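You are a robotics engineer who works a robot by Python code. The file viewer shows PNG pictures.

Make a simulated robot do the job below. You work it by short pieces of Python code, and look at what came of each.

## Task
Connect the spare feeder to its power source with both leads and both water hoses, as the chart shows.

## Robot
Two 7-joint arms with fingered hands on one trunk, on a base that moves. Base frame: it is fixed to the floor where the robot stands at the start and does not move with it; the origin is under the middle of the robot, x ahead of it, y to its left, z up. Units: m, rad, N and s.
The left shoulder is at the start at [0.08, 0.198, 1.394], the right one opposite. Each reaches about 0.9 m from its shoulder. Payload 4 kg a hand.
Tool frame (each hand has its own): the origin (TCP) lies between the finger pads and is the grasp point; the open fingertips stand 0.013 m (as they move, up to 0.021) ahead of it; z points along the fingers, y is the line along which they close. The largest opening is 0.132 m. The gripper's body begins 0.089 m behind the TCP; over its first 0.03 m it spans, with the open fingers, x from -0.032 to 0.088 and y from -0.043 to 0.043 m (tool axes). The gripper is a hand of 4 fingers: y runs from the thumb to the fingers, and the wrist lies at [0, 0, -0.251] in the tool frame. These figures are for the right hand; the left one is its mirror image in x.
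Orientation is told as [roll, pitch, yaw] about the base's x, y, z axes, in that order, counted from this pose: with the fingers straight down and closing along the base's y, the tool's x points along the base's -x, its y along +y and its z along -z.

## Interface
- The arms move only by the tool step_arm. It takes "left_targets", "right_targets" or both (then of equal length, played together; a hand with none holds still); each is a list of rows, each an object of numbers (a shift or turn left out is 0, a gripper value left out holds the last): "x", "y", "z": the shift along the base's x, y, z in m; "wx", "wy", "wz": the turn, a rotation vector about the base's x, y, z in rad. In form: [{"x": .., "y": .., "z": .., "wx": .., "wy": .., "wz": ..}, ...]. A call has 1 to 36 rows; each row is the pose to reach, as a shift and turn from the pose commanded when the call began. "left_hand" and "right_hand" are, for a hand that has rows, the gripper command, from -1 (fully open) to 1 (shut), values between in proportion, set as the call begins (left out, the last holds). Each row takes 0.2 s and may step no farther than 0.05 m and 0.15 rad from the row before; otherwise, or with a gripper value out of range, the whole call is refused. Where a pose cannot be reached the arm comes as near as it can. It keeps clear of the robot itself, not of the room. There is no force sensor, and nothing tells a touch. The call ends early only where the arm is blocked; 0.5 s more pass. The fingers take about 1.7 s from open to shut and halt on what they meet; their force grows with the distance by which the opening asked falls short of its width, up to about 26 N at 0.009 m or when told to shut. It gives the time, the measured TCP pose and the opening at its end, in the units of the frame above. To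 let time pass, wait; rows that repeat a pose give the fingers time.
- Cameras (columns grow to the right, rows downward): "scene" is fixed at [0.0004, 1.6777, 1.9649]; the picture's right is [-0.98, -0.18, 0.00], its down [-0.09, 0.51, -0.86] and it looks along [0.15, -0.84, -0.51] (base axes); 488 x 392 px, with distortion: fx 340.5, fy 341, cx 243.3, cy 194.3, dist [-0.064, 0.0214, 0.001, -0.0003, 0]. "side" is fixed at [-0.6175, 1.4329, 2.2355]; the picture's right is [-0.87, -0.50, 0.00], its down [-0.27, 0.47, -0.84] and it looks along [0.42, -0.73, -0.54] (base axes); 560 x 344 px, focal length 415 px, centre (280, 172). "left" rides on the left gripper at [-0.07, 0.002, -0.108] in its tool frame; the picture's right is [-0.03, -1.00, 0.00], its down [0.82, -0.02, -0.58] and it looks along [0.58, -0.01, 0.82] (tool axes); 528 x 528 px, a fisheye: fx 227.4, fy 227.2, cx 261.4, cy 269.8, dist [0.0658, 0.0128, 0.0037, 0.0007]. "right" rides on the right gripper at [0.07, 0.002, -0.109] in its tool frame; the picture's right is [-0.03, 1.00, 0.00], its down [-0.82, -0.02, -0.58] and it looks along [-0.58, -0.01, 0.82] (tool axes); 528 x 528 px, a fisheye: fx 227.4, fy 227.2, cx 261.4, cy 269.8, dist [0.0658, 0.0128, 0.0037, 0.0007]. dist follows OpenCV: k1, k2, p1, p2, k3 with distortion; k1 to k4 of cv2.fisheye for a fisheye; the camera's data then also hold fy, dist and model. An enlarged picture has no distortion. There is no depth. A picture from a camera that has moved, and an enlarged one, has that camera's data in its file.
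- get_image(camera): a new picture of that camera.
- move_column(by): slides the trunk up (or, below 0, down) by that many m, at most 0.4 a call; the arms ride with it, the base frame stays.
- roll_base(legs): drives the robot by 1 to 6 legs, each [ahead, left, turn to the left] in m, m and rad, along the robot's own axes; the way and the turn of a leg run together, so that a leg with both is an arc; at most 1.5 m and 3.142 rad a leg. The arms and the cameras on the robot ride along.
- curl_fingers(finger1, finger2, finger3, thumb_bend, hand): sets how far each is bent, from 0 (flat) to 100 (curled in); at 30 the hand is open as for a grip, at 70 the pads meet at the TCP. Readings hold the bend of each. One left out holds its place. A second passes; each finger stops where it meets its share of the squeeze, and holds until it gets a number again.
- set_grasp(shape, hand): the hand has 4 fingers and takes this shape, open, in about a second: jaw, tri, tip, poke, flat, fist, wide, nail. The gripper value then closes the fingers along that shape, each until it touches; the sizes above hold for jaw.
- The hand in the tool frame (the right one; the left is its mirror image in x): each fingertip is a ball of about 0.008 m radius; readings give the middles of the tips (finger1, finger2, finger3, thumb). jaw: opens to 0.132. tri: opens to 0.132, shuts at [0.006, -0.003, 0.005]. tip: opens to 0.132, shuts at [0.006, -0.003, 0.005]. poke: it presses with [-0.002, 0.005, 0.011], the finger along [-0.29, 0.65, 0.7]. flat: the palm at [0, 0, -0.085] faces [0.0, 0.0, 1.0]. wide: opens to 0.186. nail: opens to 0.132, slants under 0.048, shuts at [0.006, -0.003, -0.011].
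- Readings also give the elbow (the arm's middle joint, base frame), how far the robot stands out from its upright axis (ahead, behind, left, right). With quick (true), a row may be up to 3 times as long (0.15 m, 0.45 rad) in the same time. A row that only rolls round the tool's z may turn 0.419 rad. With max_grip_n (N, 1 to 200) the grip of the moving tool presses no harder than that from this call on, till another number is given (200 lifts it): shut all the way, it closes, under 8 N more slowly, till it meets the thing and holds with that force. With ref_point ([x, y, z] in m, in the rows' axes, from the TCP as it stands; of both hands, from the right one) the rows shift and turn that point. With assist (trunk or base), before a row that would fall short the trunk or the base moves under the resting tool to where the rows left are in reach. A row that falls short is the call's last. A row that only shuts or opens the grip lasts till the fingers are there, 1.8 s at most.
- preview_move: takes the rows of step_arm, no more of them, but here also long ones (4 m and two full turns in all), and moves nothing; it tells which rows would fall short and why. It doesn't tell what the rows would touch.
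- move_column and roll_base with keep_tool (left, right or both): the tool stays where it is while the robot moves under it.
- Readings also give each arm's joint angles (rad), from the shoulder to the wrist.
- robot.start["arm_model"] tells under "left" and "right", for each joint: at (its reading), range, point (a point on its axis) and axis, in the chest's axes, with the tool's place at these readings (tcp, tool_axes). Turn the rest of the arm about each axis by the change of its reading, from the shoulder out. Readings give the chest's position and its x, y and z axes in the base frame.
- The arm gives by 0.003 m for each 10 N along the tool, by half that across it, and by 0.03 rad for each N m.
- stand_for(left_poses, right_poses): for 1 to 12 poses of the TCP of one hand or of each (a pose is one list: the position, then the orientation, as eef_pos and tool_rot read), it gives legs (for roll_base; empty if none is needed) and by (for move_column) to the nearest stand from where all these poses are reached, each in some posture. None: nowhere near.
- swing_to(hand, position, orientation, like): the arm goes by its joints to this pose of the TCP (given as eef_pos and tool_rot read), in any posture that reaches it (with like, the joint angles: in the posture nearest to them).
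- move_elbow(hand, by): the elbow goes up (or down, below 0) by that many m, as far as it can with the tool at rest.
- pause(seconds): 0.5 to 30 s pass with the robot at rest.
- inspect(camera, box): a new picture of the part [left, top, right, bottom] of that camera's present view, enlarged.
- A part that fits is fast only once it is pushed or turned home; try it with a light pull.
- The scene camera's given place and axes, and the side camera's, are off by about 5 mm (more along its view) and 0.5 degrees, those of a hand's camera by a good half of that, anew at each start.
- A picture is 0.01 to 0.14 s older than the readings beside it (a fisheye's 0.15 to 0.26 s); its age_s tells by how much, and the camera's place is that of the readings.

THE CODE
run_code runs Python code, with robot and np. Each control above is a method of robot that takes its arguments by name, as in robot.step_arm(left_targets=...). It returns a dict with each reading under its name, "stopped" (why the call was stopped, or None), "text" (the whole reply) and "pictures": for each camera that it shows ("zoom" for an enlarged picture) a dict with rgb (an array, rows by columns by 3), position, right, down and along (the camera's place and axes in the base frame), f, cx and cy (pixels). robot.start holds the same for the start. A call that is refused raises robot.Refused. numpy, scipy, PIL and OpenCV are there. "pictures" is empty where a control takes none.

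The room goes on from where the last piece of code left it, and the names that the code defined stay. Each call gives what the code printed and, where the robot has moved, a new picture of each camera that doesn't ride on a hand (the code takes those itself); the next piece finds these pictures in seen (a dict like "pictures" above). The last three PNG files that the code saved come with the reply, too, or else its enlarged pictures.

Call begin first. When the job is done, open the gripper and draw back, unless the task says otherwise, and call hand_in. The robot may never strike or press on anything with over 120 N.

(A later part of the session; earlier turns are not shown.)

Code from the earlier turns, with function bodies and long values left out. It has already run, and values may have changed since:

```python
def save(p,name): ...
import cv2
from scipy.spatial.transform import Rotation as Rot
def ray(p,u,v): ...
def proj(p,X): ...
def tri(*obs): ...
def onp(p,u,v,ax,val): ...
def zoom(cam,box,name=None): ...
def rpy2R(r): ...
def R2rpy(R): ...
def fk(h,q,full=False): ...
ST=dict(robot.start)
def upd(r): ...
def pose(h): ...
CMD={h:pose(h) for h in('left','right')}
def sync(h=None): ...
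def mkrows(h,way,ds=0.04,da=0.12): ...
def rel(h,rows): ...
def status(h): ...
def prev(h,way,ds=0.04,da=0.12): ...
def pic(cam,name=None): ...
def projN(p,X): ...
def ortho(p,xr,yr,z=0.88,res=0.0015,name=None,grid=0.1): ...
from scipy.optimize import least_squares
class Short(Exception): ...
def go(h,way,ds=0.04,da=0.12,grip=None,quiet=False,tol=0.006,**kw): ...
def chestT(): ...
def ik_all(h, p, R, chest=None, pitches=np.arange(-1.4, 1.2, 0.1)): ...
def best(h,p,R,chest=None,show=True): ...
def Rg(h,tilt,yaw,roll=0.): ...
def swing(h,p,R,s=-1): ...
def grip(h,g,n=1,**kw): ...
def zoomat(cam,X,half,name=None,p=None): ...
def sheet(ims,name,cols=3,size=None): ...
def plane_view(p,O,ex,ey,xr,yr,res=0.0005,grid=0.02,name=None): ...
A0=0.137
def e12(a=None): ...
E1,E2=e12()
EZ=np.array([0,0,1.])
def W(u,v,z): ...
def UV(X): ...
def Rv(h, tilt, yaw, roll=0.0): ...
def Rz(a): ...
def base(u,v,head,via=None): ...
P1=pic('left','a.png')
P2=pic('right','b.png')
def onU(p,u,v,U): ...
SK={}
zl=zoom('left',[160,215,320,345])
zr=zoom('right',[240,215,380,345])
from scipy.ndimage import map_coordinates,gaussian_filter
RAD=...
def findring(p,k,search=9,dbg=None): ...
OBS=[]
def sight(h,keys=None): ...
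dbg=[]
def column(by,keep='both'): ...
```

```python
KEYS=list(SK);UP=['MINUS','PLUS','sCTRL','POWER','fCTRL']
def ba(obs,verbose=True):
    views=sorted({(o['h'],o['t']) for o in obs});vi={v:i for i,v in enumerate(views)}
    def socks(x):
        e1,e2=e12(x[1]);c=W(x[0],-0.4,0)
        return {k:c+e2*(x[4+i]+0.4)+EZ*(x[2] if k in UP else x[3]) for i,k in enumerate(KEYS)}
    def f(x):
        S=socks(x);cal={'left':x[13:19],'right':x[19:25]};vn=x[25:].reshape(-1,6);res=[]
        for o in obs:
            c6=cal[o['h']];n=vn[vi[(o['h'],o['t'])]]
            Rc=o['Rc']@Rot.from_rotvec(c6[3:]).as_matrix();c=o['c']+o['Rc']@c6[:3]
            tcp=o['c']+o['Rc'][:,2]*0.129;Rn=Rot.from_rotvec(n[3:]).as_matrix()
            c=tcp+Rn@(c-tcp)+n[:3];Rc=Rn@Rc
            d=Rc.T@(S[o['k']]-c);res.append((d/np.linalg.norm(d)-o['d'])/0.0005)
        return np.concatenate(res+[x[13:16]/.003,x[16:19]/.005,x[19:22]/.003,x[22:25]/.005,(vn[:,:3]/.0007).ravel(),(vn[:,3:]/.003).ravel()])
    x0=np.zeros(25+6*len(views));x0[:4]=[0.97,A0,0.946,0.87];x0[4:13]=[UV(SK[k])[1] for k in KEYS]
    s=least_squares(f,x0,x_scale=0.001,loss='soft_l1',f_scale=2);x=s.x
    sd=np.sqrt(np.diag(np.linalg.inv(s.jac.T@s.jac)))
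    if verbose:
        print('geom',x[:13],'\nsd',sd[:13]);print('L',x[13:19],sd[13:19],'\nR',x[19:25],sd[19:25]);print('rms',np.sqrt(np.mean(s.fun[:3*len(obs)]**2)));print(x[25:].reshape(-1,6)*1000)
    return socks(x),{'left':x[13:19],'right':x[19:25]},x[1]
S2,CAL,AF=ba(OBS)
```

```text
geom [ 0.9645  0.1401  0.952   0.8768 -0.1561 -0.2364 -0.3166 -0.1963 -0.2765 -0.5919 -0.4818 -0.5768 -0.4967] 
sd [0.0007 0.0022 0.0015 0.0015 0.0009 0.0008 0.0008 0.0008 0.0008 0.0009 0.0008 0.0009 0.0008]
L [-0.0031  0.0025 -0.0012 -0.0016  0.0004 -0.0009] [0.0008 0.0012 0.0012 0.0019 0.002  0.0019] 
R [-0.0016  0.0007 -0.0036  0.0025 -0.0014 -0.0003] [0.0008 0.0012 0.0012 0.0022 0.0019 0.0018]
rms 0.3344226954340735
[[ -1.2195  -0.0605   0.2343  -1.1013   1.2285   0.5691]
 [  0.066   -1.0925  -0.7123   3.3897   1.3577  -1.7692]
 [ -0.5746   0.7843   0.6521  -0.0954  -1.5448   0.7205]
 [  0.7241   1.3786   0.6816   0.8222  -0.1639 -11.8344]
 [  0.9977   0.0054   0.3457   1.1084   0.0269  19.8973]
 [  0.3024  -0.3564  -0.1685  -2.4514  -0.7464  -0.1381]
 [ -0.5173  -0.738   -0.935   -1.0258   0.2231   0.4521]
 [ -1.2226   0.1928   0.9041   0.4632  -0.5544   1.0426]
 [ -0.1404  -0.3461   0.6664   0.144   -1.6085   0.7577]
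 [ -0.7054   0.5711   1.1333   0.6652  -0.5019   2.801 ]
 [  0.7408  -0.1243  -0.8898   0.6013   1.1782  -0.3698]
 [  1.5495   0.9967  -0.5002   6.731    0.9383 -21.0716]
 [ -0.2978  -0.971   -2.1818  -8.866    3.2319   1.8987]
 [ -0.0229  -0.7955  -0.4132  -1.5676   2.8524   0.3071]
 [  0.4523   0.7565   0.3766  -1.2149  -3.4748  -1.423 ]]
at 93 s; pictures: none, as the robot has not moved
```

```python
def pause(s=0.6): return upd(robot.pause(seconds=s))
OBS0=OBS;OBS=[]
for (u,v,z,t,y) in[(0.78,-0.15,0.98,0.3,0),(0.88,-0.2,0.91,0.14,0),(0.87,-0.27,0.93,0.14,0.7),(0.87,-0.2,0.95,0.14,-0.8),(0.85,-0.33,0.97,0.5,-0.4),(0.90,-0.28,0.99,0.14,0),(0.89,-0.26,0.91,0.0,0),(0.86,-0.2,0.95,0.7,0)]:
    go('left',(W(u,v,z),Rv('left',t,A0+y)),quiet=True);pause(0.8);sight('left')
go('left',(W(0.76,-0.1,0.98),Rv('left',0.3,A0)))
for (u,v,z,t,y) in[(0.78,-0.62,0.98,0.3,0),(0.88,-0.56,0.91,0.14,0),(0.87,-0.5,0.93,0.14,-0.7),(0.87,-0.58,0.95,0.14,0.8),(0.85,-0.42,0.97,0.5,0.4),(0.90,-0.52,0.99,0.14,0),(0.86,-0.33,0.95,0.2,0.1),(0.89,-0.52,0.91,0.0,0),(0.86,-0.56,0.95,0.7,0)]:
    go('right',(W(u,v,z),Rv('right',t,A0+y)),quiet=True);pause(0.8);sight('right')
go('right',(W(0.76,-0.6,0.98),Rv('right',0.3,A0)))
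S2,CAL,AF=ba(OBS);pause();pic('right','a.png');
```

```text
left [('MINUS', array([-152.8,  947.1]), np.float64(17.2)), ('PLUS', array([-235.3,  947.1]), np.float64(17.2)), ('sSUP', array([-194. ,  869.8]), np.float64(12.0)), ('sRET', array([-276.2,  869.8]), np.float64(12.0)), ('fCTRL', array([-487. ,  946.7]), np.float64(14.6)), ('fRET', array([-502.3,  869.5]), np.float64(12.0))]
left [('PLUS', array([-234.3,  948. ]), np.float64(17.4)), ('sSUP', array([-192. ,  869.2]), np.float64(12.2)), ('sRET', array([-276.1,  869.1]), np.float64(12.2))]
left [('PLUS', array([-231. ,  946.3]), np.float64(17.5)), ('sSUP', array([-188.7,  867.4]), np.float64(12.2)), ('sRET', array([-272.9,  867.4]), np.float64(12.2))]
left [('PLUS', array([-236.6,  946.8]), np.float64(17.2)), ('sCTRL', array([-319. ,  946.8]), np.float64(14.5)), ('sSUP', array([-195.2,  869.4]), np.float64(12.0)), ('sRET', array([-277.7,  869.2]), np.float64(11.9)), ('fRET', array([-503.5,  869.3]), np.float64(11.9))]
left [('MINUS', array([-149.6,  948. ]), np.float64(17.1)), ('sCTRL', array([-313.7,  947.6]), np.float64(14.4)), ('sSUP', array([-190.6,  871. ]), np.float64(11.9)), ('sRET', array([-272.5,  870.7]), np.float64(11.9)), ('fCTRL', array([-482.7,  946.9]), np.float64(14.5)), ('fRET', array([-497.9,  869.9]), np.float64(11.9))]
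left [('PLUS', array([-230.5,  943.7]), np.float64(17.5)), ('sCTRL', array([-314.6,  943.8]), np.float64(14.8)), ('sSUP', array([-188.3,  864.7]), np.float64(12.2)), ('sRET', array([-272.4,  864.9]), np.float64(12.2)), ('fCTRL', array([-487.8,  943.9]), np.float64(14.9)), ('fSUP', array([-587.4,  865. ]), np.float64(12.2)), ('fRET', array([-503.6,  864.9]), np.float64(12.2))]
left [('sSUP', array([-189.1,  867.9]), np.float64(12.2)), ('sRET', array([-273.2,  867.9]), np.float64(12.2)), ('fRET', array([-504.3,  867.6]), np.float64(12.2))]
left [('MINUS', array([-151.,  948.]), np.float64(17.2)), ('PLUS', array([-233.5,  947.8]), np.float64(17.1)), ('sSUP', array([-192.1,  870.5]), np.float64(11.9)), ('sRET', array([-274.3,  870.5]), np.float64(11.9)), ('fCTRL', array([-484.5,  947. ]), np.float64(14.5)), ('fRET', array([-499.7,  869.9]), np.float64(11.9))]
left t 113.3 p [0.7656 0.0041 0.978 ] rpy [ 0.     0.308 -3.009] err [-0.9361 -0.6316 -2.    ] rot [ 0.0011 -0.0079 -0.0044] w 0.1318 q [ 0.297 -0.353  1.087  1.466  1.038 -2.447 -0.881]
right [('sCTRL', array([-309.2,  950. ]), np.float64(14.3)), ('sRET', array([-268.5,  873.9]), np.float64(11.8)), ('POWER', array([-587.9,  949.8]), np.float64(16.7)), ('fSUP', array([-572.7,  874. ]), np.float64(11.7)), ('fRET', array([-491.8,  874. ]), np.float64(11.7))]
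right [('fSUP', array([-574.5,  872.2]), np.float64(11.8)), ('fRET', array([-492.8,  872.3]), np.float64(11.8))]
right [('POWER', array([-593.7,  949.3]), np.float64(16.8)), ('fSUP', array([-578.3,  873.1]), np.float64(11.7)), ('fRET', array([-497.3,  872.9]), np.float64(11.7))]
right [('sRET', array([-261.3,  867.3]), np.float64(12.1)), ('fCTRL', array([-474.2,  944.9]), np.float64(14.6)), ('fSUP', array([-572.1,  867.6]), np.float64(11.9)), ('fRET', array([-489.6,  867.5]), np.float64(12.0))]
right [('PLUS', array([-229.3,  948.3]), np.float64(17.1)), ('sCTRL', array([-311.5,  948.3]), np.float64(14.4)), ('sRET', array([-270.1,  871.5]), np.float64(11.9)), ('POWER', array([-591.9,  948.1]), np.float64(16.9)), ('fSUP', array([-576.5,  871.6]), np.float64(11.8)), ('fRET', array([-495.2,  871.6]), np.float64(11.8))]
right [('sCTRL', array([-309.2,  946.8]), np.float64(14.5)), ('sRET', array([-267.8,  869.8]), np.float64(12.0)), ('POWER', array([-590.2,  947.2]), np.float64(16.8)), ('fCTRL', array([-478.2,  947. ]), np.float64(14.4)), ('fSUP', array([-574.6,  871. ]), np.float64(11.7)), ('fRET', array([-493.4,  870.8]), np.float64(11.8))]
right [('sCTRL', array([-314. ,  947.1]), np.float64(14.4)), ('sRET', array([-272.8,  870.2]), np.float64(11.9)), ('fSUP', array([-578.6,  870.1]), np.float64(11.8))]
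right [('sRET', array([-266.7,  871. ]), np.float64(12.0)), ('fSUP', array([-576.1,  871.9]), np.float64(11.8)), ('fRET', array([-494. ,  871.7]), np.float64(11.9))]
right [('sCTRL', array([-309.6,  949.6]), np.float64(14.5)), ('sRET', array([-268.5,  872.8]), np.float64(11.9)), ('POWER', array([-590.6,  949.2]), np.float64(16.8)), ('fCTRL', array([-478.6,  949.3]), np.float64(14.4)), ('fSUP', array([-575.2,  872.9]), np.float64(11.8)), ('fRET', array([-493.8,  872.9]), np.float64(11.8))]
right t 136.2 p [ 0.8348 -0.4941  0.9791] rpy [-0.004 -0.31   0.141] err [-0.022  -3.5165 -0.9   ] rot [-0.0024 -0.0104  0.0028] w 0.1316 q [ 0.014 -0.452  1.168  1.473  0.915 -2.402 -0.679]
geom [ 0.965   0.1409  0.95    0.8749 -0.1558 -0.236  -0.316  -0.196  -0.276  -0.5908 -0.4808 -0.5758 -0.4959] 
sd [0.0005 0.0017 0.0009 0.0009 0.0007 0.0006 0.0006 0.0007 0.0006 0.0007 0.0006 0.0007 0.0006]
L [-0.0033  0.0009  0.0014 -0.0006  0.001  -0.0033] [0.0007 0.0008 0.0008 0.0018 0.0018 0.0015] 
R [-0.0011 -0.0003 -0.0009  0.0014 -0.0015 -0.0018] [0.0006 0.0008 0.0008 0.0018 0.0017 0.0014]
rms 0.1970254348435314
[[ 0.3894 -0.4751 -0.3865  0.392   0.5383  0.3531]
 [ 0.9153 -0.4477 -0.6202 -0.5556  0.0871  0.252 ]
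 [-1.0298  0.4013  0.0667 -0.3428  0.8211  0.5267]
 [ 0.0949  0.8653  0.3472 -0.3788 -0.5952 -0.7571]
 [-0.2888  0.1644  0.2045 -0.5378 -0.5558  1.8545]
 [ 0.4002 -0.0215 -0.5439  0.7685  0.6618 -0.0852]
 [ 0.1428 -0.3616  0.2732 -0.2358 -0.4456  0.1877]
 [-0.6291 -0.3869  0.1946 -0.7476 -0.3901 -1.5133]
 [-0.2264 -1.1223 -0.372  -0.3871  1.427  -0.4456]
 [ 0.2134 -0.2563 -0.2329 -1.2299  0.0593 -0.0205]
 [-0.3704  0.7541 -0.5345  0.6773  0.6801  0.8793]
 [ 0.0096 -0.0825  1.8397  0.6112 -0.2762  0.5766]
 [ 0.0421  0.5595  0.0404  0.4358 -1.1624  0.2217]
 [-0.5605 -0.5034  0.1189 -0.2284  0.609  -0.6359]
 [ 0.0973 -0.0736  0.5346 -0.3624 -1.5493  0.3473]
 [ 0.253   0.2258 -0.9118  1.3547  1.0184 -0.676 ]
 [ 0.4363  0.7883  0.487   0.0827 -0.3027 -0.4434]]
at 137 s; pictures: scene, side, a.png
```

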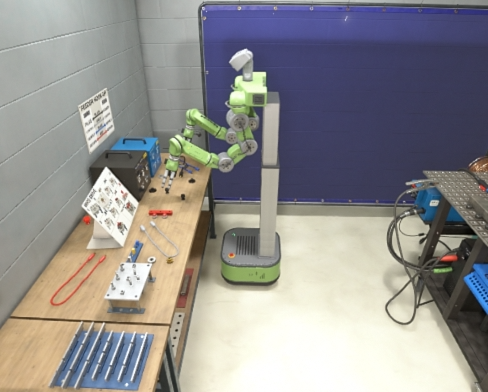

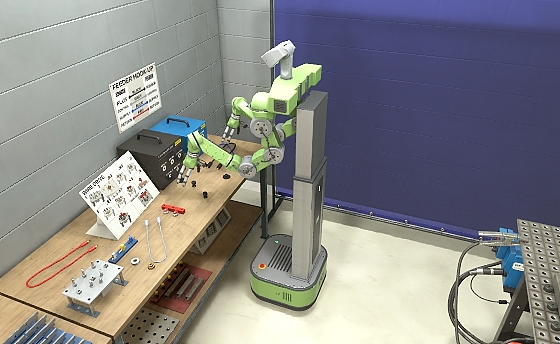

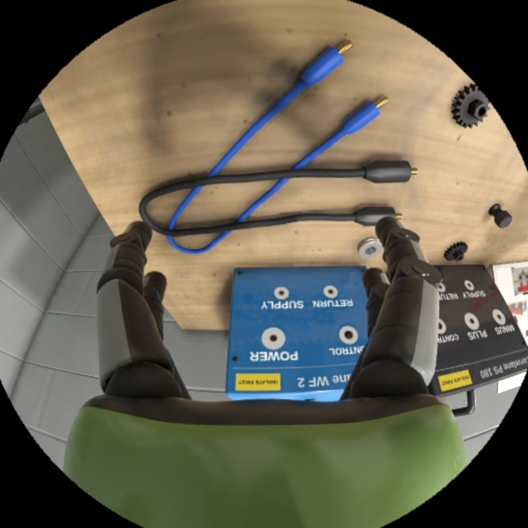

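```python
SK=dict(S2);A0=0.1405;E1,E2=e12()
for k in SK:print(k,UV(SK[k]))
UF=np.mean([UV(SK[k])[0] for k in SK]);print(UF)
def fix(p,cam):
    if cam not in CAL: return p
    p=dict(p);Rc=np.stack([p['right'],p['down'],p['along']],1);c6=CAL[cam]
    p['position']=np.array(p['position'])+Rc@c6[:3];Rn=Rc@Rot.from_rotvec(c6[3:]).as_matrix()
    p['right'],p['down'],p['along']=Rn.T;p['tool']=pose(cam);return p
def pic(cam,name=None):
    p=fix(robot.get_image(camera=cam)['pictures'][cam],cam)
    if name: save(p,name)
    return p
def zoom(cam,box,name=None):
    p=fix(robot.inspect(camera=cam,box=[int(b) for b in box])['pictures']['zoom'],cam)
    if name: save(p,name)
    return p
def top(p,ur,vr,z=0.82,res=0.001,grid=0.05,name=None):
    # picture: right = -v, down = -u ; labels are -v and -u in mm
    return plane_view(p,EZ*z,-E2,-E1,(-vr[1],-vr[0]),(-ur[1],-ur[0]),res=res,grid=grid,name=name)
M_R=pic('right');M_L=pic('left')
top(M_R,(0.56,1.0),(-0.88,-0.3),z=0.826,res=0.0007,name='a.png')
top(M_L,(0.56,1.0),(-0.45,0.25),z=0.826,res=0.0008,name='b.png')
z=zoomat('right',W(0.75,-0.5,0.828),85)
top(z,(0.64,0.88),(-0.6,-0.38),z=0.829,res=0.0003,grid=0.02,name='c.png');
```

```text
MINUS [ 0.9635 -0.1592  0.95  ]
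PLUS [ 0.9635 -0.2394  0.95  ]
sCTRL [ 0.9635 -0.3194  0.95  ]
sSUP [ 0.9635 -0.1994  0.8749]
sRET [ 0.9635 -0.2793  0.8749]
POWER [ 0.9636 -0.5942  0.95  ]
fCTRL [ 0.9636 -0.4842  0.95  ]
fSUP [ 0.9636 -0.5792  0.8749]
fRET [ 0.9636 -0.4992  0.8749]
0.9635516875523048
at 137 s; pictures: a.png, b.png, c.png
```

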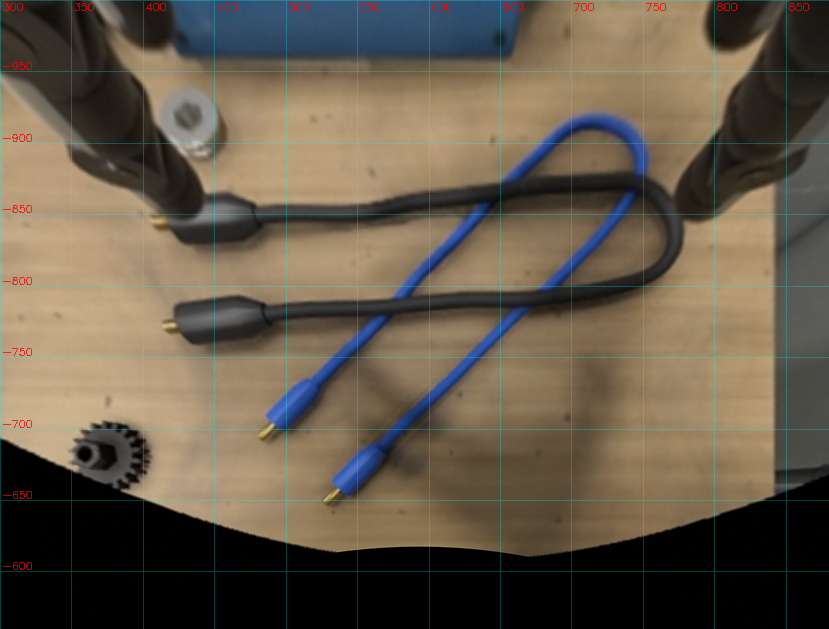

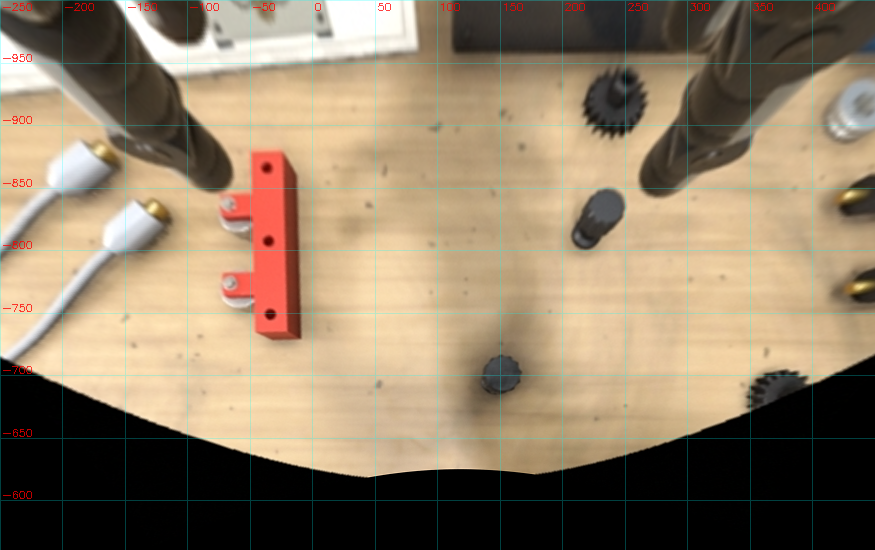

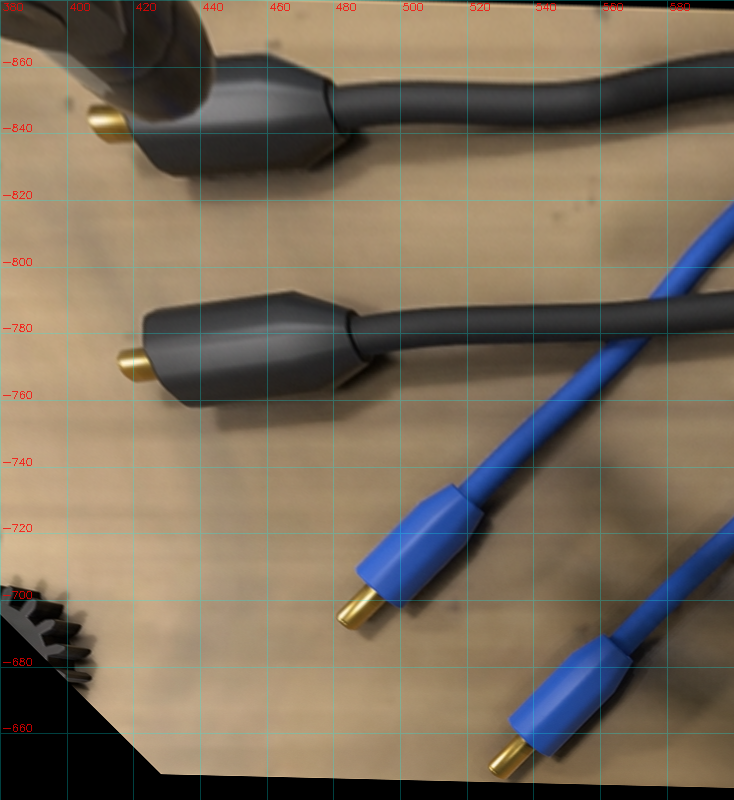

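```python
def opening(w): return 1-2*w/0.132
def qchk(h,p,R):
    b=best(h,p,R,show=False);print(h,{s:(round(float(x[0]),2),x[2].round(2)) for s,x in b.items()})
for h in('left','right'):
    for y in(1.6,2.0,2.37):
        qchk(h,W(0.72,-0.5,0.84),Rv(h,0.1,A0+y))
go('right',(W(0.76,-0.70,0.98),Rv('right',0.2,A0+0.8)))
go('left',[(W(0.77,-0.3,0.97),Rv('left',0.2,A0+0.8)),(W(0.775,-0.466,0.92),Rv('left',0.07,A0+1.66))],grip=opening(0.06));pause(0.8)
H1=pic('left','a.png');H2=pic('right','b.png')
z1=zoomat('left',W(0.775,-0.45,0.834),45,'c.png');z2=zoomat('right',W(0.775,-0.45,0.834),45)
```

```text
left {1: (0.01, array([-0.71,  0.13,  1.21,  0.13,  2.47,  1.86, -2.99])), -1: (0.66, array([-0.71,  0.16,  0.81,  0.7 ,  0.68, -2.16,  1.48]))}
left {1: (0.3, array([-0.69,  0.16,  1.01,  0.41,  2.41,  2.04, -2.7 ])), -1: (0.67, array([-0.69,  0.2 ,  0.76,  0.7 ,  0.73, -2.19,  1.89]))}
left {1: (0.51, array([-0.67,  0.22,  0.74,  0.71,  2.35,  2.21, -2.45])), -1: (0.65, array([-0.67,  0.22,  0.74,  0.71,  0.77, -2.21,  2.26]))}
right {1: (0.49, array([-0.2 , -0.21,  0.73,  1.34,  2.37,  2.35, -0.68])), -1: (0.59, array([-0.2 , -0.36,  1.07,  1.06,  0.87, -2.18, -2.19]))}
right {1: (0.44, array([-0.2 , -0.16,  0.7 ,  1.33,  2.32,  2.42, -1.13])), -1: (0.45, array([-0.2 , -0.31,  1.04,  1.04,  0.91, -2.25, -2.55]))}
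right {1: (0.48, array([-0.21, -0.27,  1.01,  1.03,  2.39,  2.3 , -1.42])), -1: (0.27, array([-0.21, -0.11,  0.66,  1.32,  1.07, -2.49, -2.73]))}
right t 139.3 p [ 0.8496 -0.5883  0.9802] rpy [ 0.003 -0.2    0.936] err [-0.9378 -1.6268  0.2   ] rot [ 0.0017  0.0024 -0.0039] w 0.1316 q [ 0.347 -0.239  1.222  1.11   1.332 -2.674 -1.499]
left t 143.6 p [ 0.8314 -0.3537  0.9193] rpy [ 0.001  0.075 -1.343] err [-1.221  -0.8215 -0.7   ] rot [ 0.0051  0.0002 -0.002 ] w 0.06 q [-0.578  0.192  1.105  0.454  0.747 -2.25   1.466]
at 144 s; pictures: scene, side, a.png, b.png, c.png
```

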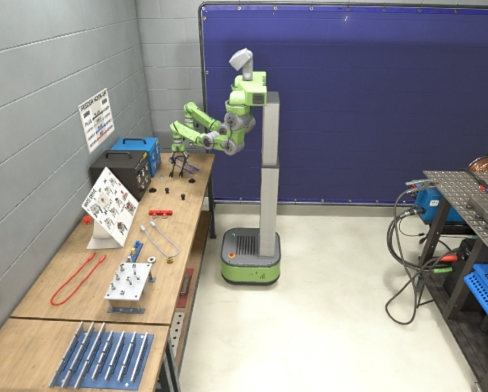

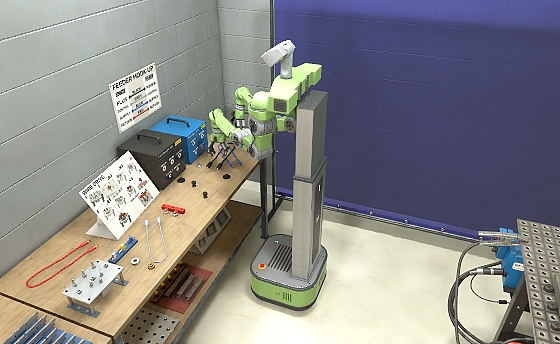

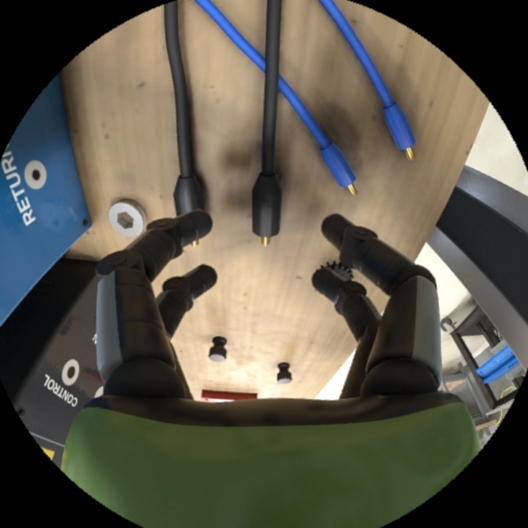

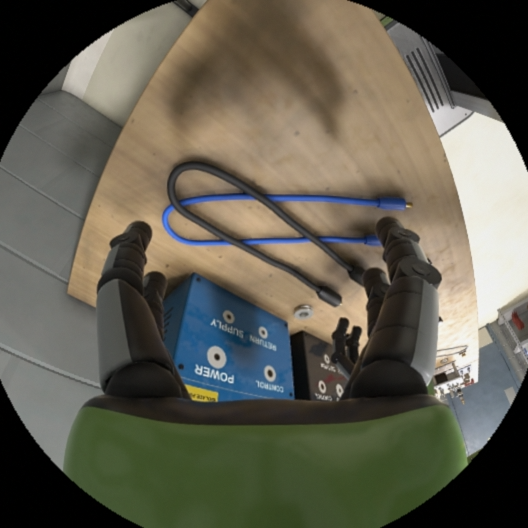

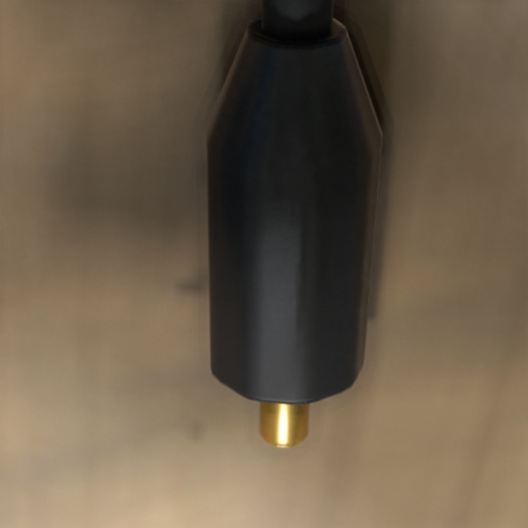

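```python
DIM={'black':dict(r=.014,l1=.040,l=.055,r2=.008,rp=.0045,lp=.016),'hose':dict(r=.0085,l1=.027,l=.038,r2=.0055,rp=.0035,lp=.015)}
def axis(yaw,pitch=0.): return np.cos(pitch)*(np.cos(yaw)*E1+np.sin(yaw)*E2)+np.sin(pitch)*EZ
def circ(C,a,r,n=48):
    b=np.cross(EZ,a);b/=np.linalg.norm(b);c=np.cross(a,b);t=np.linspace(0,2*np.pi,n,endpoint=False)
    return C+r*(np.cos(t)[:,None]*b+np.sin(t)[:,None]*c)
def parts(S,a,d):
    body=np.vstack([circ(S,a,d['r']),circ(S-a*d['l1'],a,d['r']),circ(S-a*d['l'],a,d['r2'])])
    pin=np.vstack([circ(S,a,d['rp']),circ(S+a*(d['lp']-.001),a,d['rp']),circ(S+a*d['lp'],a,d['rp']-.001)])
    return body,pin
def overlay(p,plugs,pts=(),s=1):
    im=np.ascontiguousarray(np.asarray(p['rgb']).astype(np.uint8)).copy()
    for S,a,d in plugs:
        for X,col in zip(parts(S,a,d),((255,0,255),(0,255,0))):
            uv=projN(p,X);h=cv2.convexHull(uv.astype(np.float32))[:,0]
            cv2.polylines(im,[(h*16).astype(np.int32)],True,col,1,cv2.LINE_AA,4)
    for X in pts:
        u,v=proj(p,X);cv2.drawMarker(im,(int(round(u)),int(round(v))),(0,255,255),cv2.MARKER_CROSS,12,1)
    return im
# table height by photo-consistency of two views
a=top(H1,(0.62,0.70),(-0.46,-0.40),z=.82,res=.0005,grid=None)
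zb1=zoomat('left',W(0.69,-0.525,0.828),60)
def showfit(views,plugs,name,pts=()): sheet([overlay(p,plugs,pts) for p in views],name,cols=min(3,len(views)))
print('blackB tip',UV(onp(z1,284,440,2,0.834)),'rear',UV(onp(z1,296,22,2,0.834)))
save(zb1,'b.png');save(z,'c.png')
S=onp(z1,284,437,2,0.834);Rr=onp(z1,296,22,2,0.834);a=(S-Rr)/np.linalg.norm(S-Rr)
showfit([z1,z],[(S-a*.016,a,DIM['black'])],'a.png')
```

```text
blackB tip [ 0.7681 -0.4199  0.834 ] rear [ 0.7754 -0.4904  0.834 ]
at 144 s; pictures: b.png, c.png, a.png
```

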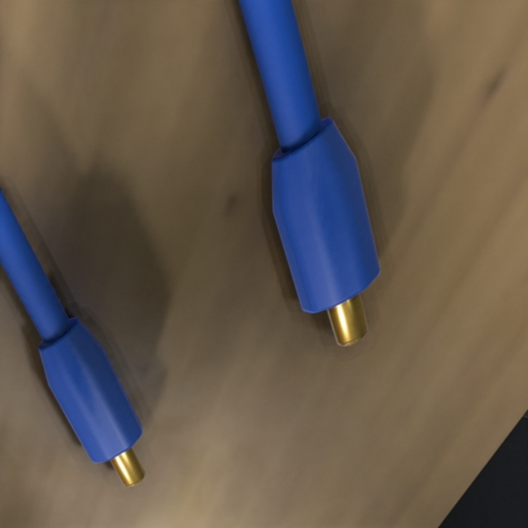

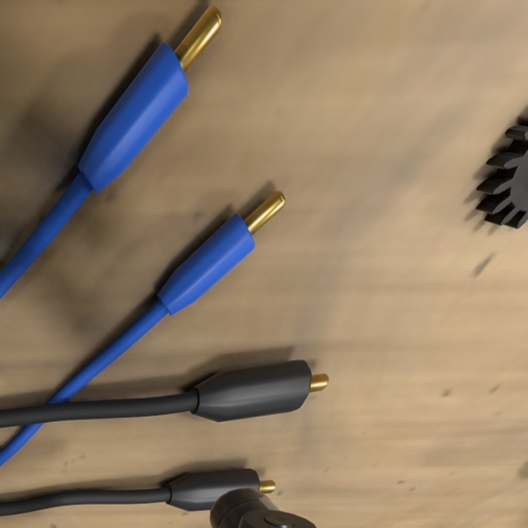

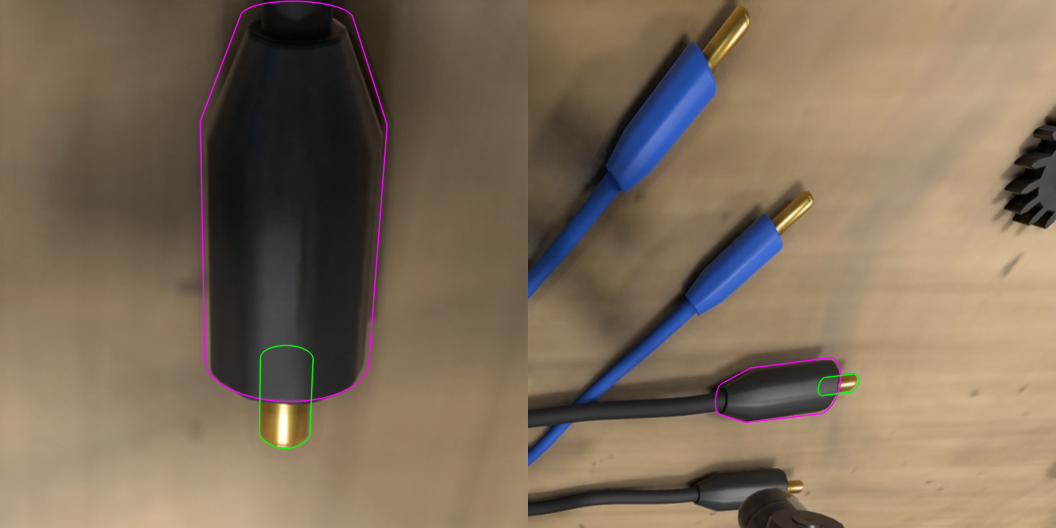

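```python
def hullpts(p,X,step=5):
    uv=projN(p,X);idx=cv2.convexHull(uv.astype(np.float32),returnPoints=False)[:,0];out=[]
    cen=uv[idx].mean(0)
    for i,j in zip(idx,np.roll(idx,-1)):
        e=uv[j]-uv[i];L=np.linalg.norm(e)
        if L<1e-6: continue
        n=np.array([e[1],-e[0]])/L
        if n@(uv[i]-cen)<0:n=-n
        m=int(L/step)
        for t in((np.arange(m)+.5)/m if m else [0.5]): out.append((i,j,t,n,min(1,L/step) if not m else 1.))
    return out,uv[idx].astype(np.float32)
def fitplug(views,S,yaw,pitch,d,free=(),zfix=None,pfix=None,rng=(10,6,4,3),masks=None,verbose=True):
    labs=[gaussian_filter(cv2.cvtColor(np.asarray(p['rgb']).astype(np.uint8),cv2.COLOR_RGB2LAB).astype(float)*[0.6,1.3,1.3],(1,1,0)) for p in views]
    x=np.array([*UV(S),yaw,pitch]+[d[k] for k in free]);xi=x.copy()
    def unpack(x):
        dd=dict(d);dd.update(zip(free,x[5:]));return W(*x[:3]),axis(x[3],x[4]),dd
    for R_ in rng:
        cor=[];P=parts(*unpack(x))
        for vi,(p,lab) in enumerate(zip(views,labs)):
            hb=None
            for pi in(0,1):
                pts,hh=hullpts(p,P[pi],step=5 if pi==0 else 2.5);uv=projN(p,P[pi])
                if pi==0:hb=hh
                for i,j,t,n,w in pts:
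                    q=uv[i]*(1-t)+uv[j]*t
                    if min(q)<R_+2 or q[0]>lab.shape[1]-R_-3 or q[1]>lab.shape[0]-R_-3: continue
                    if pi==1 and cv2.pointPolygonTest(hb,(float(q[0]),float(q[1])),True)>-3: continue
                    if masks and masks[vi] is not None and masks[vi][int(q[1]),int(q[0])]: continue
                    s=np.arange(-R_,R_+.1,.5);Q=q+s[:,None]*n
                    v=np.stack([map_coordinates(lab[...,c],[Q[:,1],Q[:,0]],order=1) for c in range(3)],1)
                    g=np.linalg.norm(np.gradient(v,axis=0),axis=1);k=g.argmax()
                    if g[k]<0.8 or k in(0,len(s)-1): continue
                    o=0.5*(g[k-1]-g[k+1])/(g[k-1]-2*g[k]+g[k+1]-1e-9)
                    cor.append((vi,pi,i,j,t,n,q+n*(s[k]+.5*o),np.sqrt(w)*(1.5 if pi else 1)))
        def f(x):
            P=parts(*unpack(x));U=[[projN(p,P[0]),projN(p,P[1])] for p in views]
            r=[w*n@(U[vi][pi][i]*(1-t)+U[vi][pi][j]*t-q) for vi,pi,i,j,t,n,q,w in cor]
            return np.array(r)
        def F(x):
            r=f(x);r=np.sign(r)*np.sqrt(np.log1p(r**2))
            ex=list((x[:3]-xi[:3])/0.01)+list((x[3:5]-xi[3:5])/0.1)
            if zfix is not None: ex.append((x[2]-zfix)/0.00005)
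            if pfix is not None: ex.append((x[4]-pfix)/0.002)
            return np.concatenate([r,ex])
        x=least_squares(F,x,x_scale=np.array([.001]*3+[.03]*2+[.001]*len(free)),max_nfev=25).x
    S,a,dd=unpack(x)
    if verbose:print('S',x[:3],'yaw %.3f pitch %.3f'%(x[3],x[4]),{k:round(dd[k]*1000,2) for k in free},'n',len(cor),'med',np.median(np.abs(f(x))).round(2))
    return S,x[3],x[4],dd
FB=fitplug([z1,z],S-a*.016,1.674,0,DIM['black'],free=('r','l1','l','r2','rp','lp'))
Fb1=fitplug([z,zb1],W(.703,-.494,.8285),2.36,0,DIM['hose'],free=('r','l1','l','r2','rp','lp'),rng=(20,12,6,4,3))
Fb2=fitplug([z,zb1],W(.659,-.540,.8285),2.36,0,DIM['hose'],free=('r','l1','l','r2','rp','lp'),rng=(20,12,6,4,3))
def pl(F):return (F[0],axis(F[1],F[2]),F[3])
showfit([z1,z,zb1],[pl(FB),pl(Fb1),pl(Fb2)],'a.png')
```

```text
S [ 0.7698 -0.4359  0.8337] yaw 1.671 pitch -0.055 {'r': np.float64(13.01), 'l1': np.float64(40.56), 'l': np.float64(57.45), 'r2': np.float64(5.84), 'rp': np.float64(4.3), 'lp': np.float64(15.98)} n 303 med 0.35
S [ 0.704  -0.4921  0.8281] yaw 2.350 pitch 0.053 {'r': np.float64(8.4), 'l1': np.float64(27.59), 'l': np.float64(37.99), 'r2': np.float64(5.73), 'rp': np.float64(1.54), 'lp': np.float64(14.71)} n 257 med 0.47
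S [ 0.659  -0.5375  0.8277] yaw 2.342 pitch 0.056 {'r': np.float64(8.5), 'l1': np.float64(27.04), 'l': np.float64(38.14), 'r2': np.float64(5.73), 'rp': np.float64(1.46), 'lp': np.float64(14.35)} n 284 med 0.37
at 144 s; pictures: a.png
```

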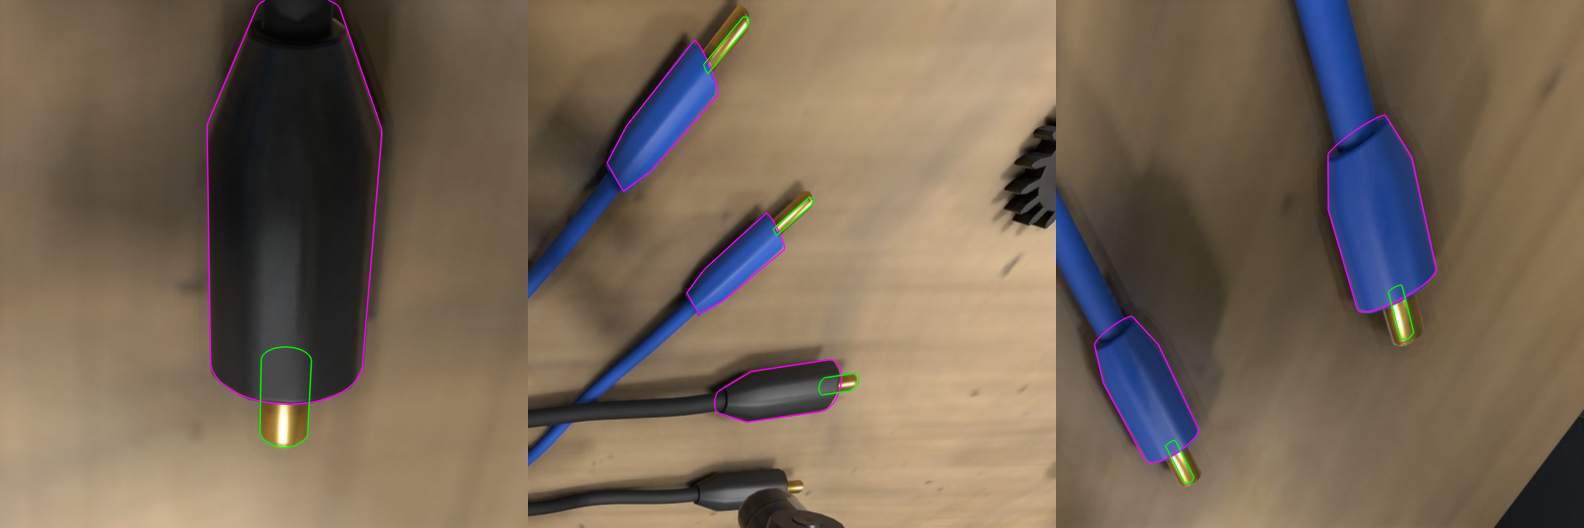

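```python
DIM['black']=dict(r=.013,l1=.039,l=.055,r2=.007,rp=.0043,lp=.016);DIM['hose']=dict(r=.0085,l1=.027,l=.038,r2=.0057,rp=.0034,lp=.015)
def trim(h,gain=1.0,rot=True):
    p,R=pose(h);pc,Rc=CMD[h];e=(pc-p)*gain;w=Rot.from_matrix(Rc@R.T).as_rotvec()*gain*(1 if rot else 0)
    upd(robot.step_arm(**{h+'_targets':[dict(x=e[0],y=e[1],z=e[2],wx=w[0],wy=w[1],wz=w[2])]*2}));status(h)
def grasp_pose(h,S,yaw,back,tilt,zball):
    # back: distance of the hand's middle behind the shoulder; zball: height of the middle between the ball centres
    R=Rv(h,tilt,A0+yaw);C=S-axis(yaw)*back;C[2]=zball
    return C-R[:,2]*0.005,R
pg,Rg_=grasp_pose('left',FB[0],FB[1],0.040,0.07,0.8335)
go('left',(pg+EZ*0.03,Rg_),grip=opening(0.05),ds=0.02);trim('left')
go('left',(pg,Rg_),ds=0.01);pause()
pic('left','a.png');zoomat('left',pg,70,'b.png');
```

```text
left t 145.4 p [ 0.8326 -0.3625  0.8679] rpy [ 0.001  0.073 -1.334] err [-0.2874  0.4595 -0.5878] rot [ 0.0032 -0.0003 -0.0038] w 0.0491 q [-0.593  0.232  0.944  0.466  0.646 -2.075  1.393]
left t 146.0 p [ 0.8322 -0.3646  0.8675] rpy [ 0.002  0.073 -1.327] err [-0.6874 -1.6405 -0.9878] rot [ 0.0034 -0.0012  0.0032] w 0.0497 q [-0.593  0.236  0.944  0.461  0.646 -2.075  1.401]
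left t 147.0 p [ 0.8333 -0.3625  0.8379] rpy [ 0.001  0.073 -1.327] err [ 0.4126  0.4595 -0.5878] rot [ 0.0032 -0.0002  0.0032] w 0.0497 q [-0.593  0.262  0.855  0.457  0.595 -1.981  1.354]
at 148 s; pictures: scene, side, a.png, b.png
```

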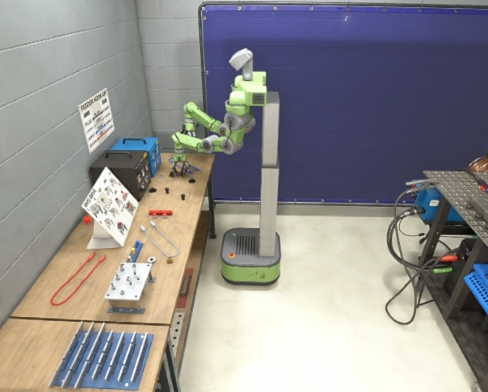

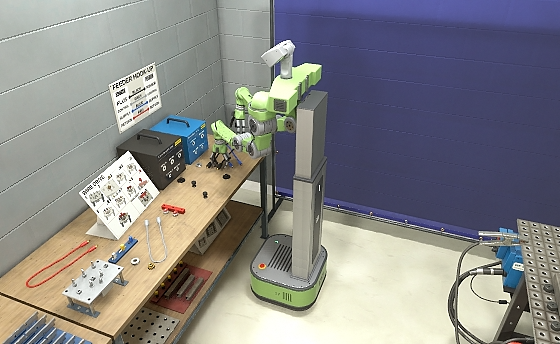

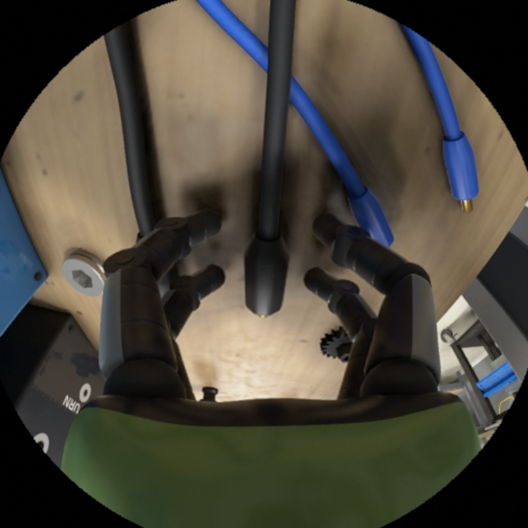

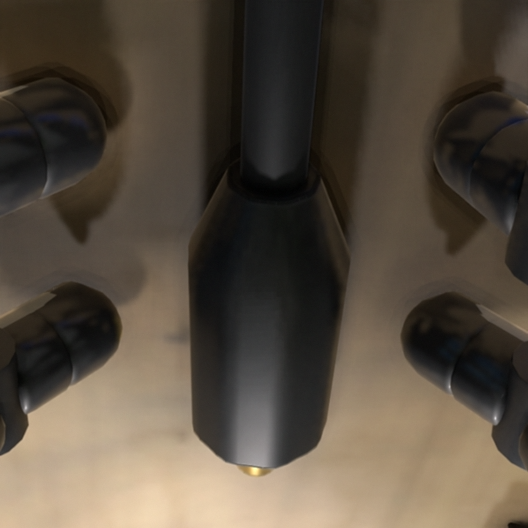

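```python
grip('left',1.0,n=1);pause();zA=zoomat('left',pg,70)
go('left',(pg+EZ*0.06,Rg_),ds=0.015);pause();print(ST['left_fingertips'])
zB=zoomat('left',CMD['left'][0],70);zC=zoomat('right',CMD['left'][0],50)
sheet([zA,zB,zC],'a.png');pic('right','b.png');
```

```text
left grip 1.0 w 0.0116 bend [69.0, 64.0, 64.0, 68.0] tips [[-0.0183, 0.0097, 0.0047], [0.0168, 0.0188, 0.0052], [0.0184, -0.0177, 0.0039], [-0.0188, -0.0087, 0.0047]]
left t 151.6 p [ 0.8321 -0.363   0.898 ] rpy [ 0.002  0.073 -1.327] err [-0.7874 -0.0405 -0.4878] rot [ 0.0034 -0.0012  0.0032] w 0.0119 q [-0.593  0.216  1.049  0.431  0.695 -2.162  1.449]
[[-0.0183, 0.01, 0.0039], [0.0177, 0.0185, 0.0041], [0.0184, -0.0177, 0.0039], [-0.0188, -0.0094, 0.0047]]
at 152 s; pictures: scene, side, a.png, b.png
```

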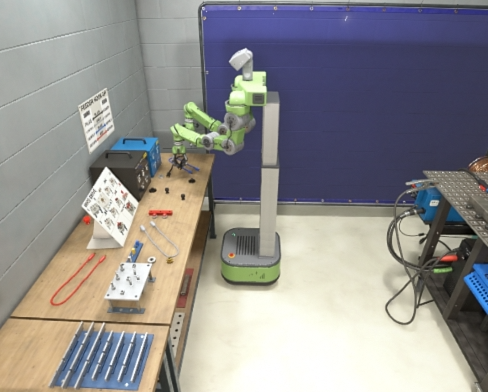

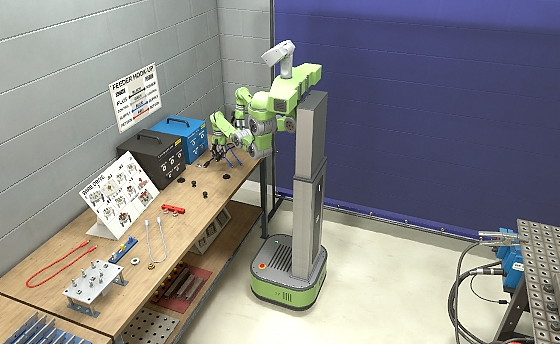

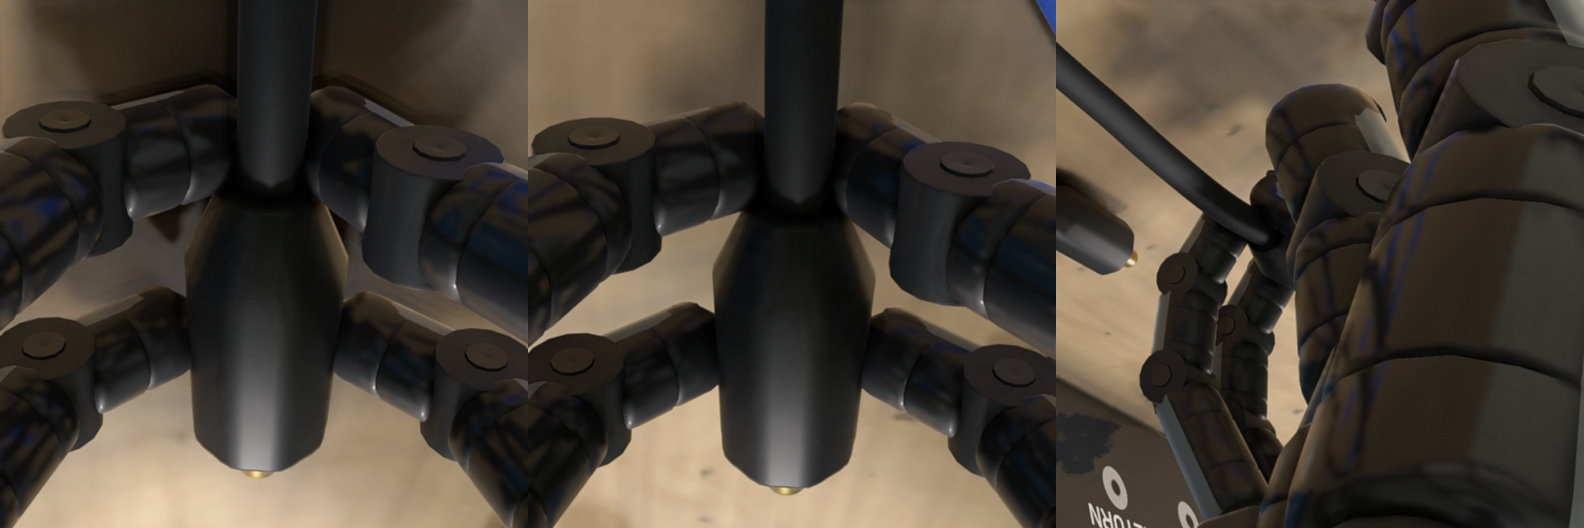

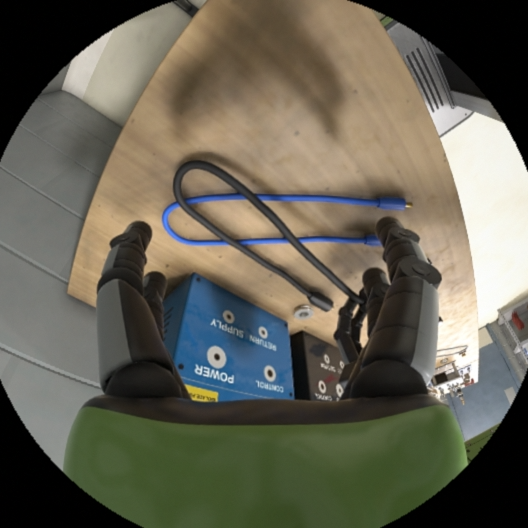

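```python
go('left',(W(0.69,-0.38,0.93),Rv('left',0.07,A0+1.75)),ds=0.02)
go('right',(W(0.80,-0.62,0.96),Rv('right',0.1,A0+1.55)),grip=opening(0.05));pause(0.8)
p=pic('right','a.png');top(p,(0.56,1.0),(-0.85,-0.25),z=0.83,res=0.0007,name='b.png');
```

```text
left t 154.4 p [ 0.7346 -0.2799  0.9309] rpy [-0.001  0.067 -1.252] err [-1.8153 -0.2708  0.9   ] rot [-0.0032  0.     -0.0008] w 0.012 q [-0.508 -0.475  1.59   0.721  0.853 -2.396  1.585]
right t 156.2 p [ 0.8788 -0.5026  0.9582] rpy [ 0.007 -0.104  1.695] err [-0.1406 -0.74   -1.8   ] rot [0.0031 0.0074 0.0052] w 0.0448 q [ 0.101 -0.023  1.098  0.902  1.201 -2.63  -2.098]
at 157 s; pictures: scene, side, a.png, b.png
```

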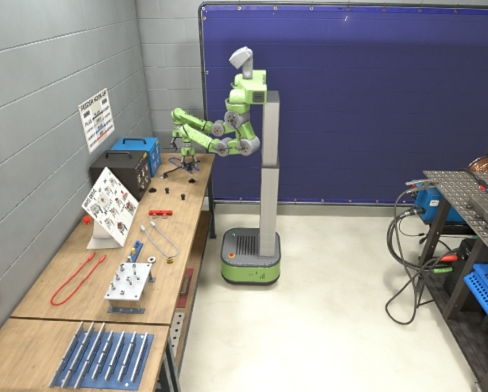

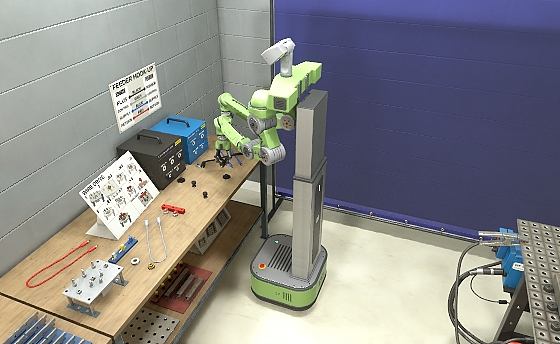

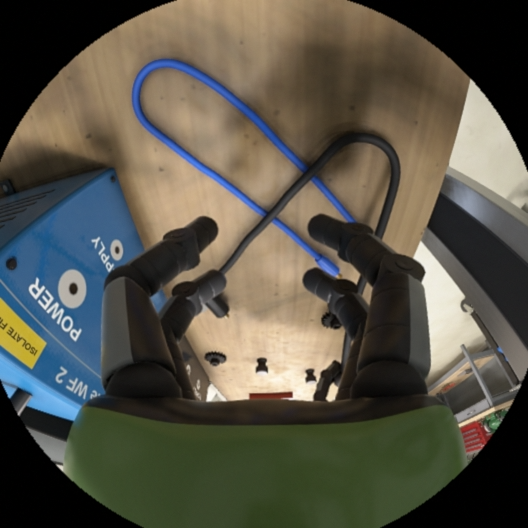

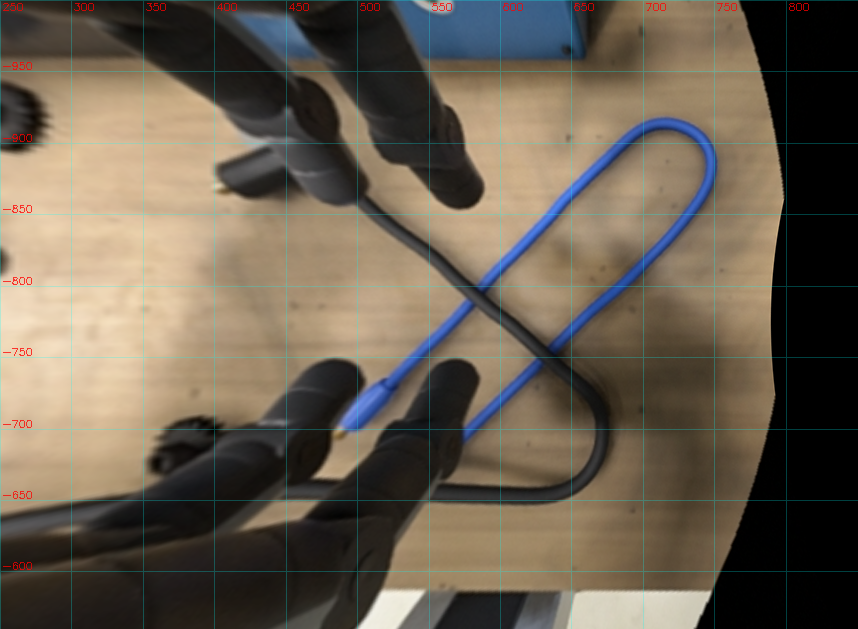

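```python
go('right',(W(0.86,-0.45,0.94),Rv('right',0.07,A0+1.75)));pause(0.8)
p=pic('right','a.png');z1=zoomat('right',W(0.885,-0.43,0.83),70)
top(z1,(0.8,0.98),(-0.53,-0.35),z=0.8335,res=0.0003,grid=0.02,name='b.png');
```

```text
right t 159.0 p [ 0.916  -0.3271  0.9371] rpy [-0.001 -0.076  1.893] err [ 1.4572 -1.9671 -2.9   ] rot [0.006  0.0009 0.0024] w 0.0496 q [-0.248  0.368  0.738  0.75   0.948 -2.344 -2.187]
at 160 s; pictures: scene, side, a.png, b.png
```

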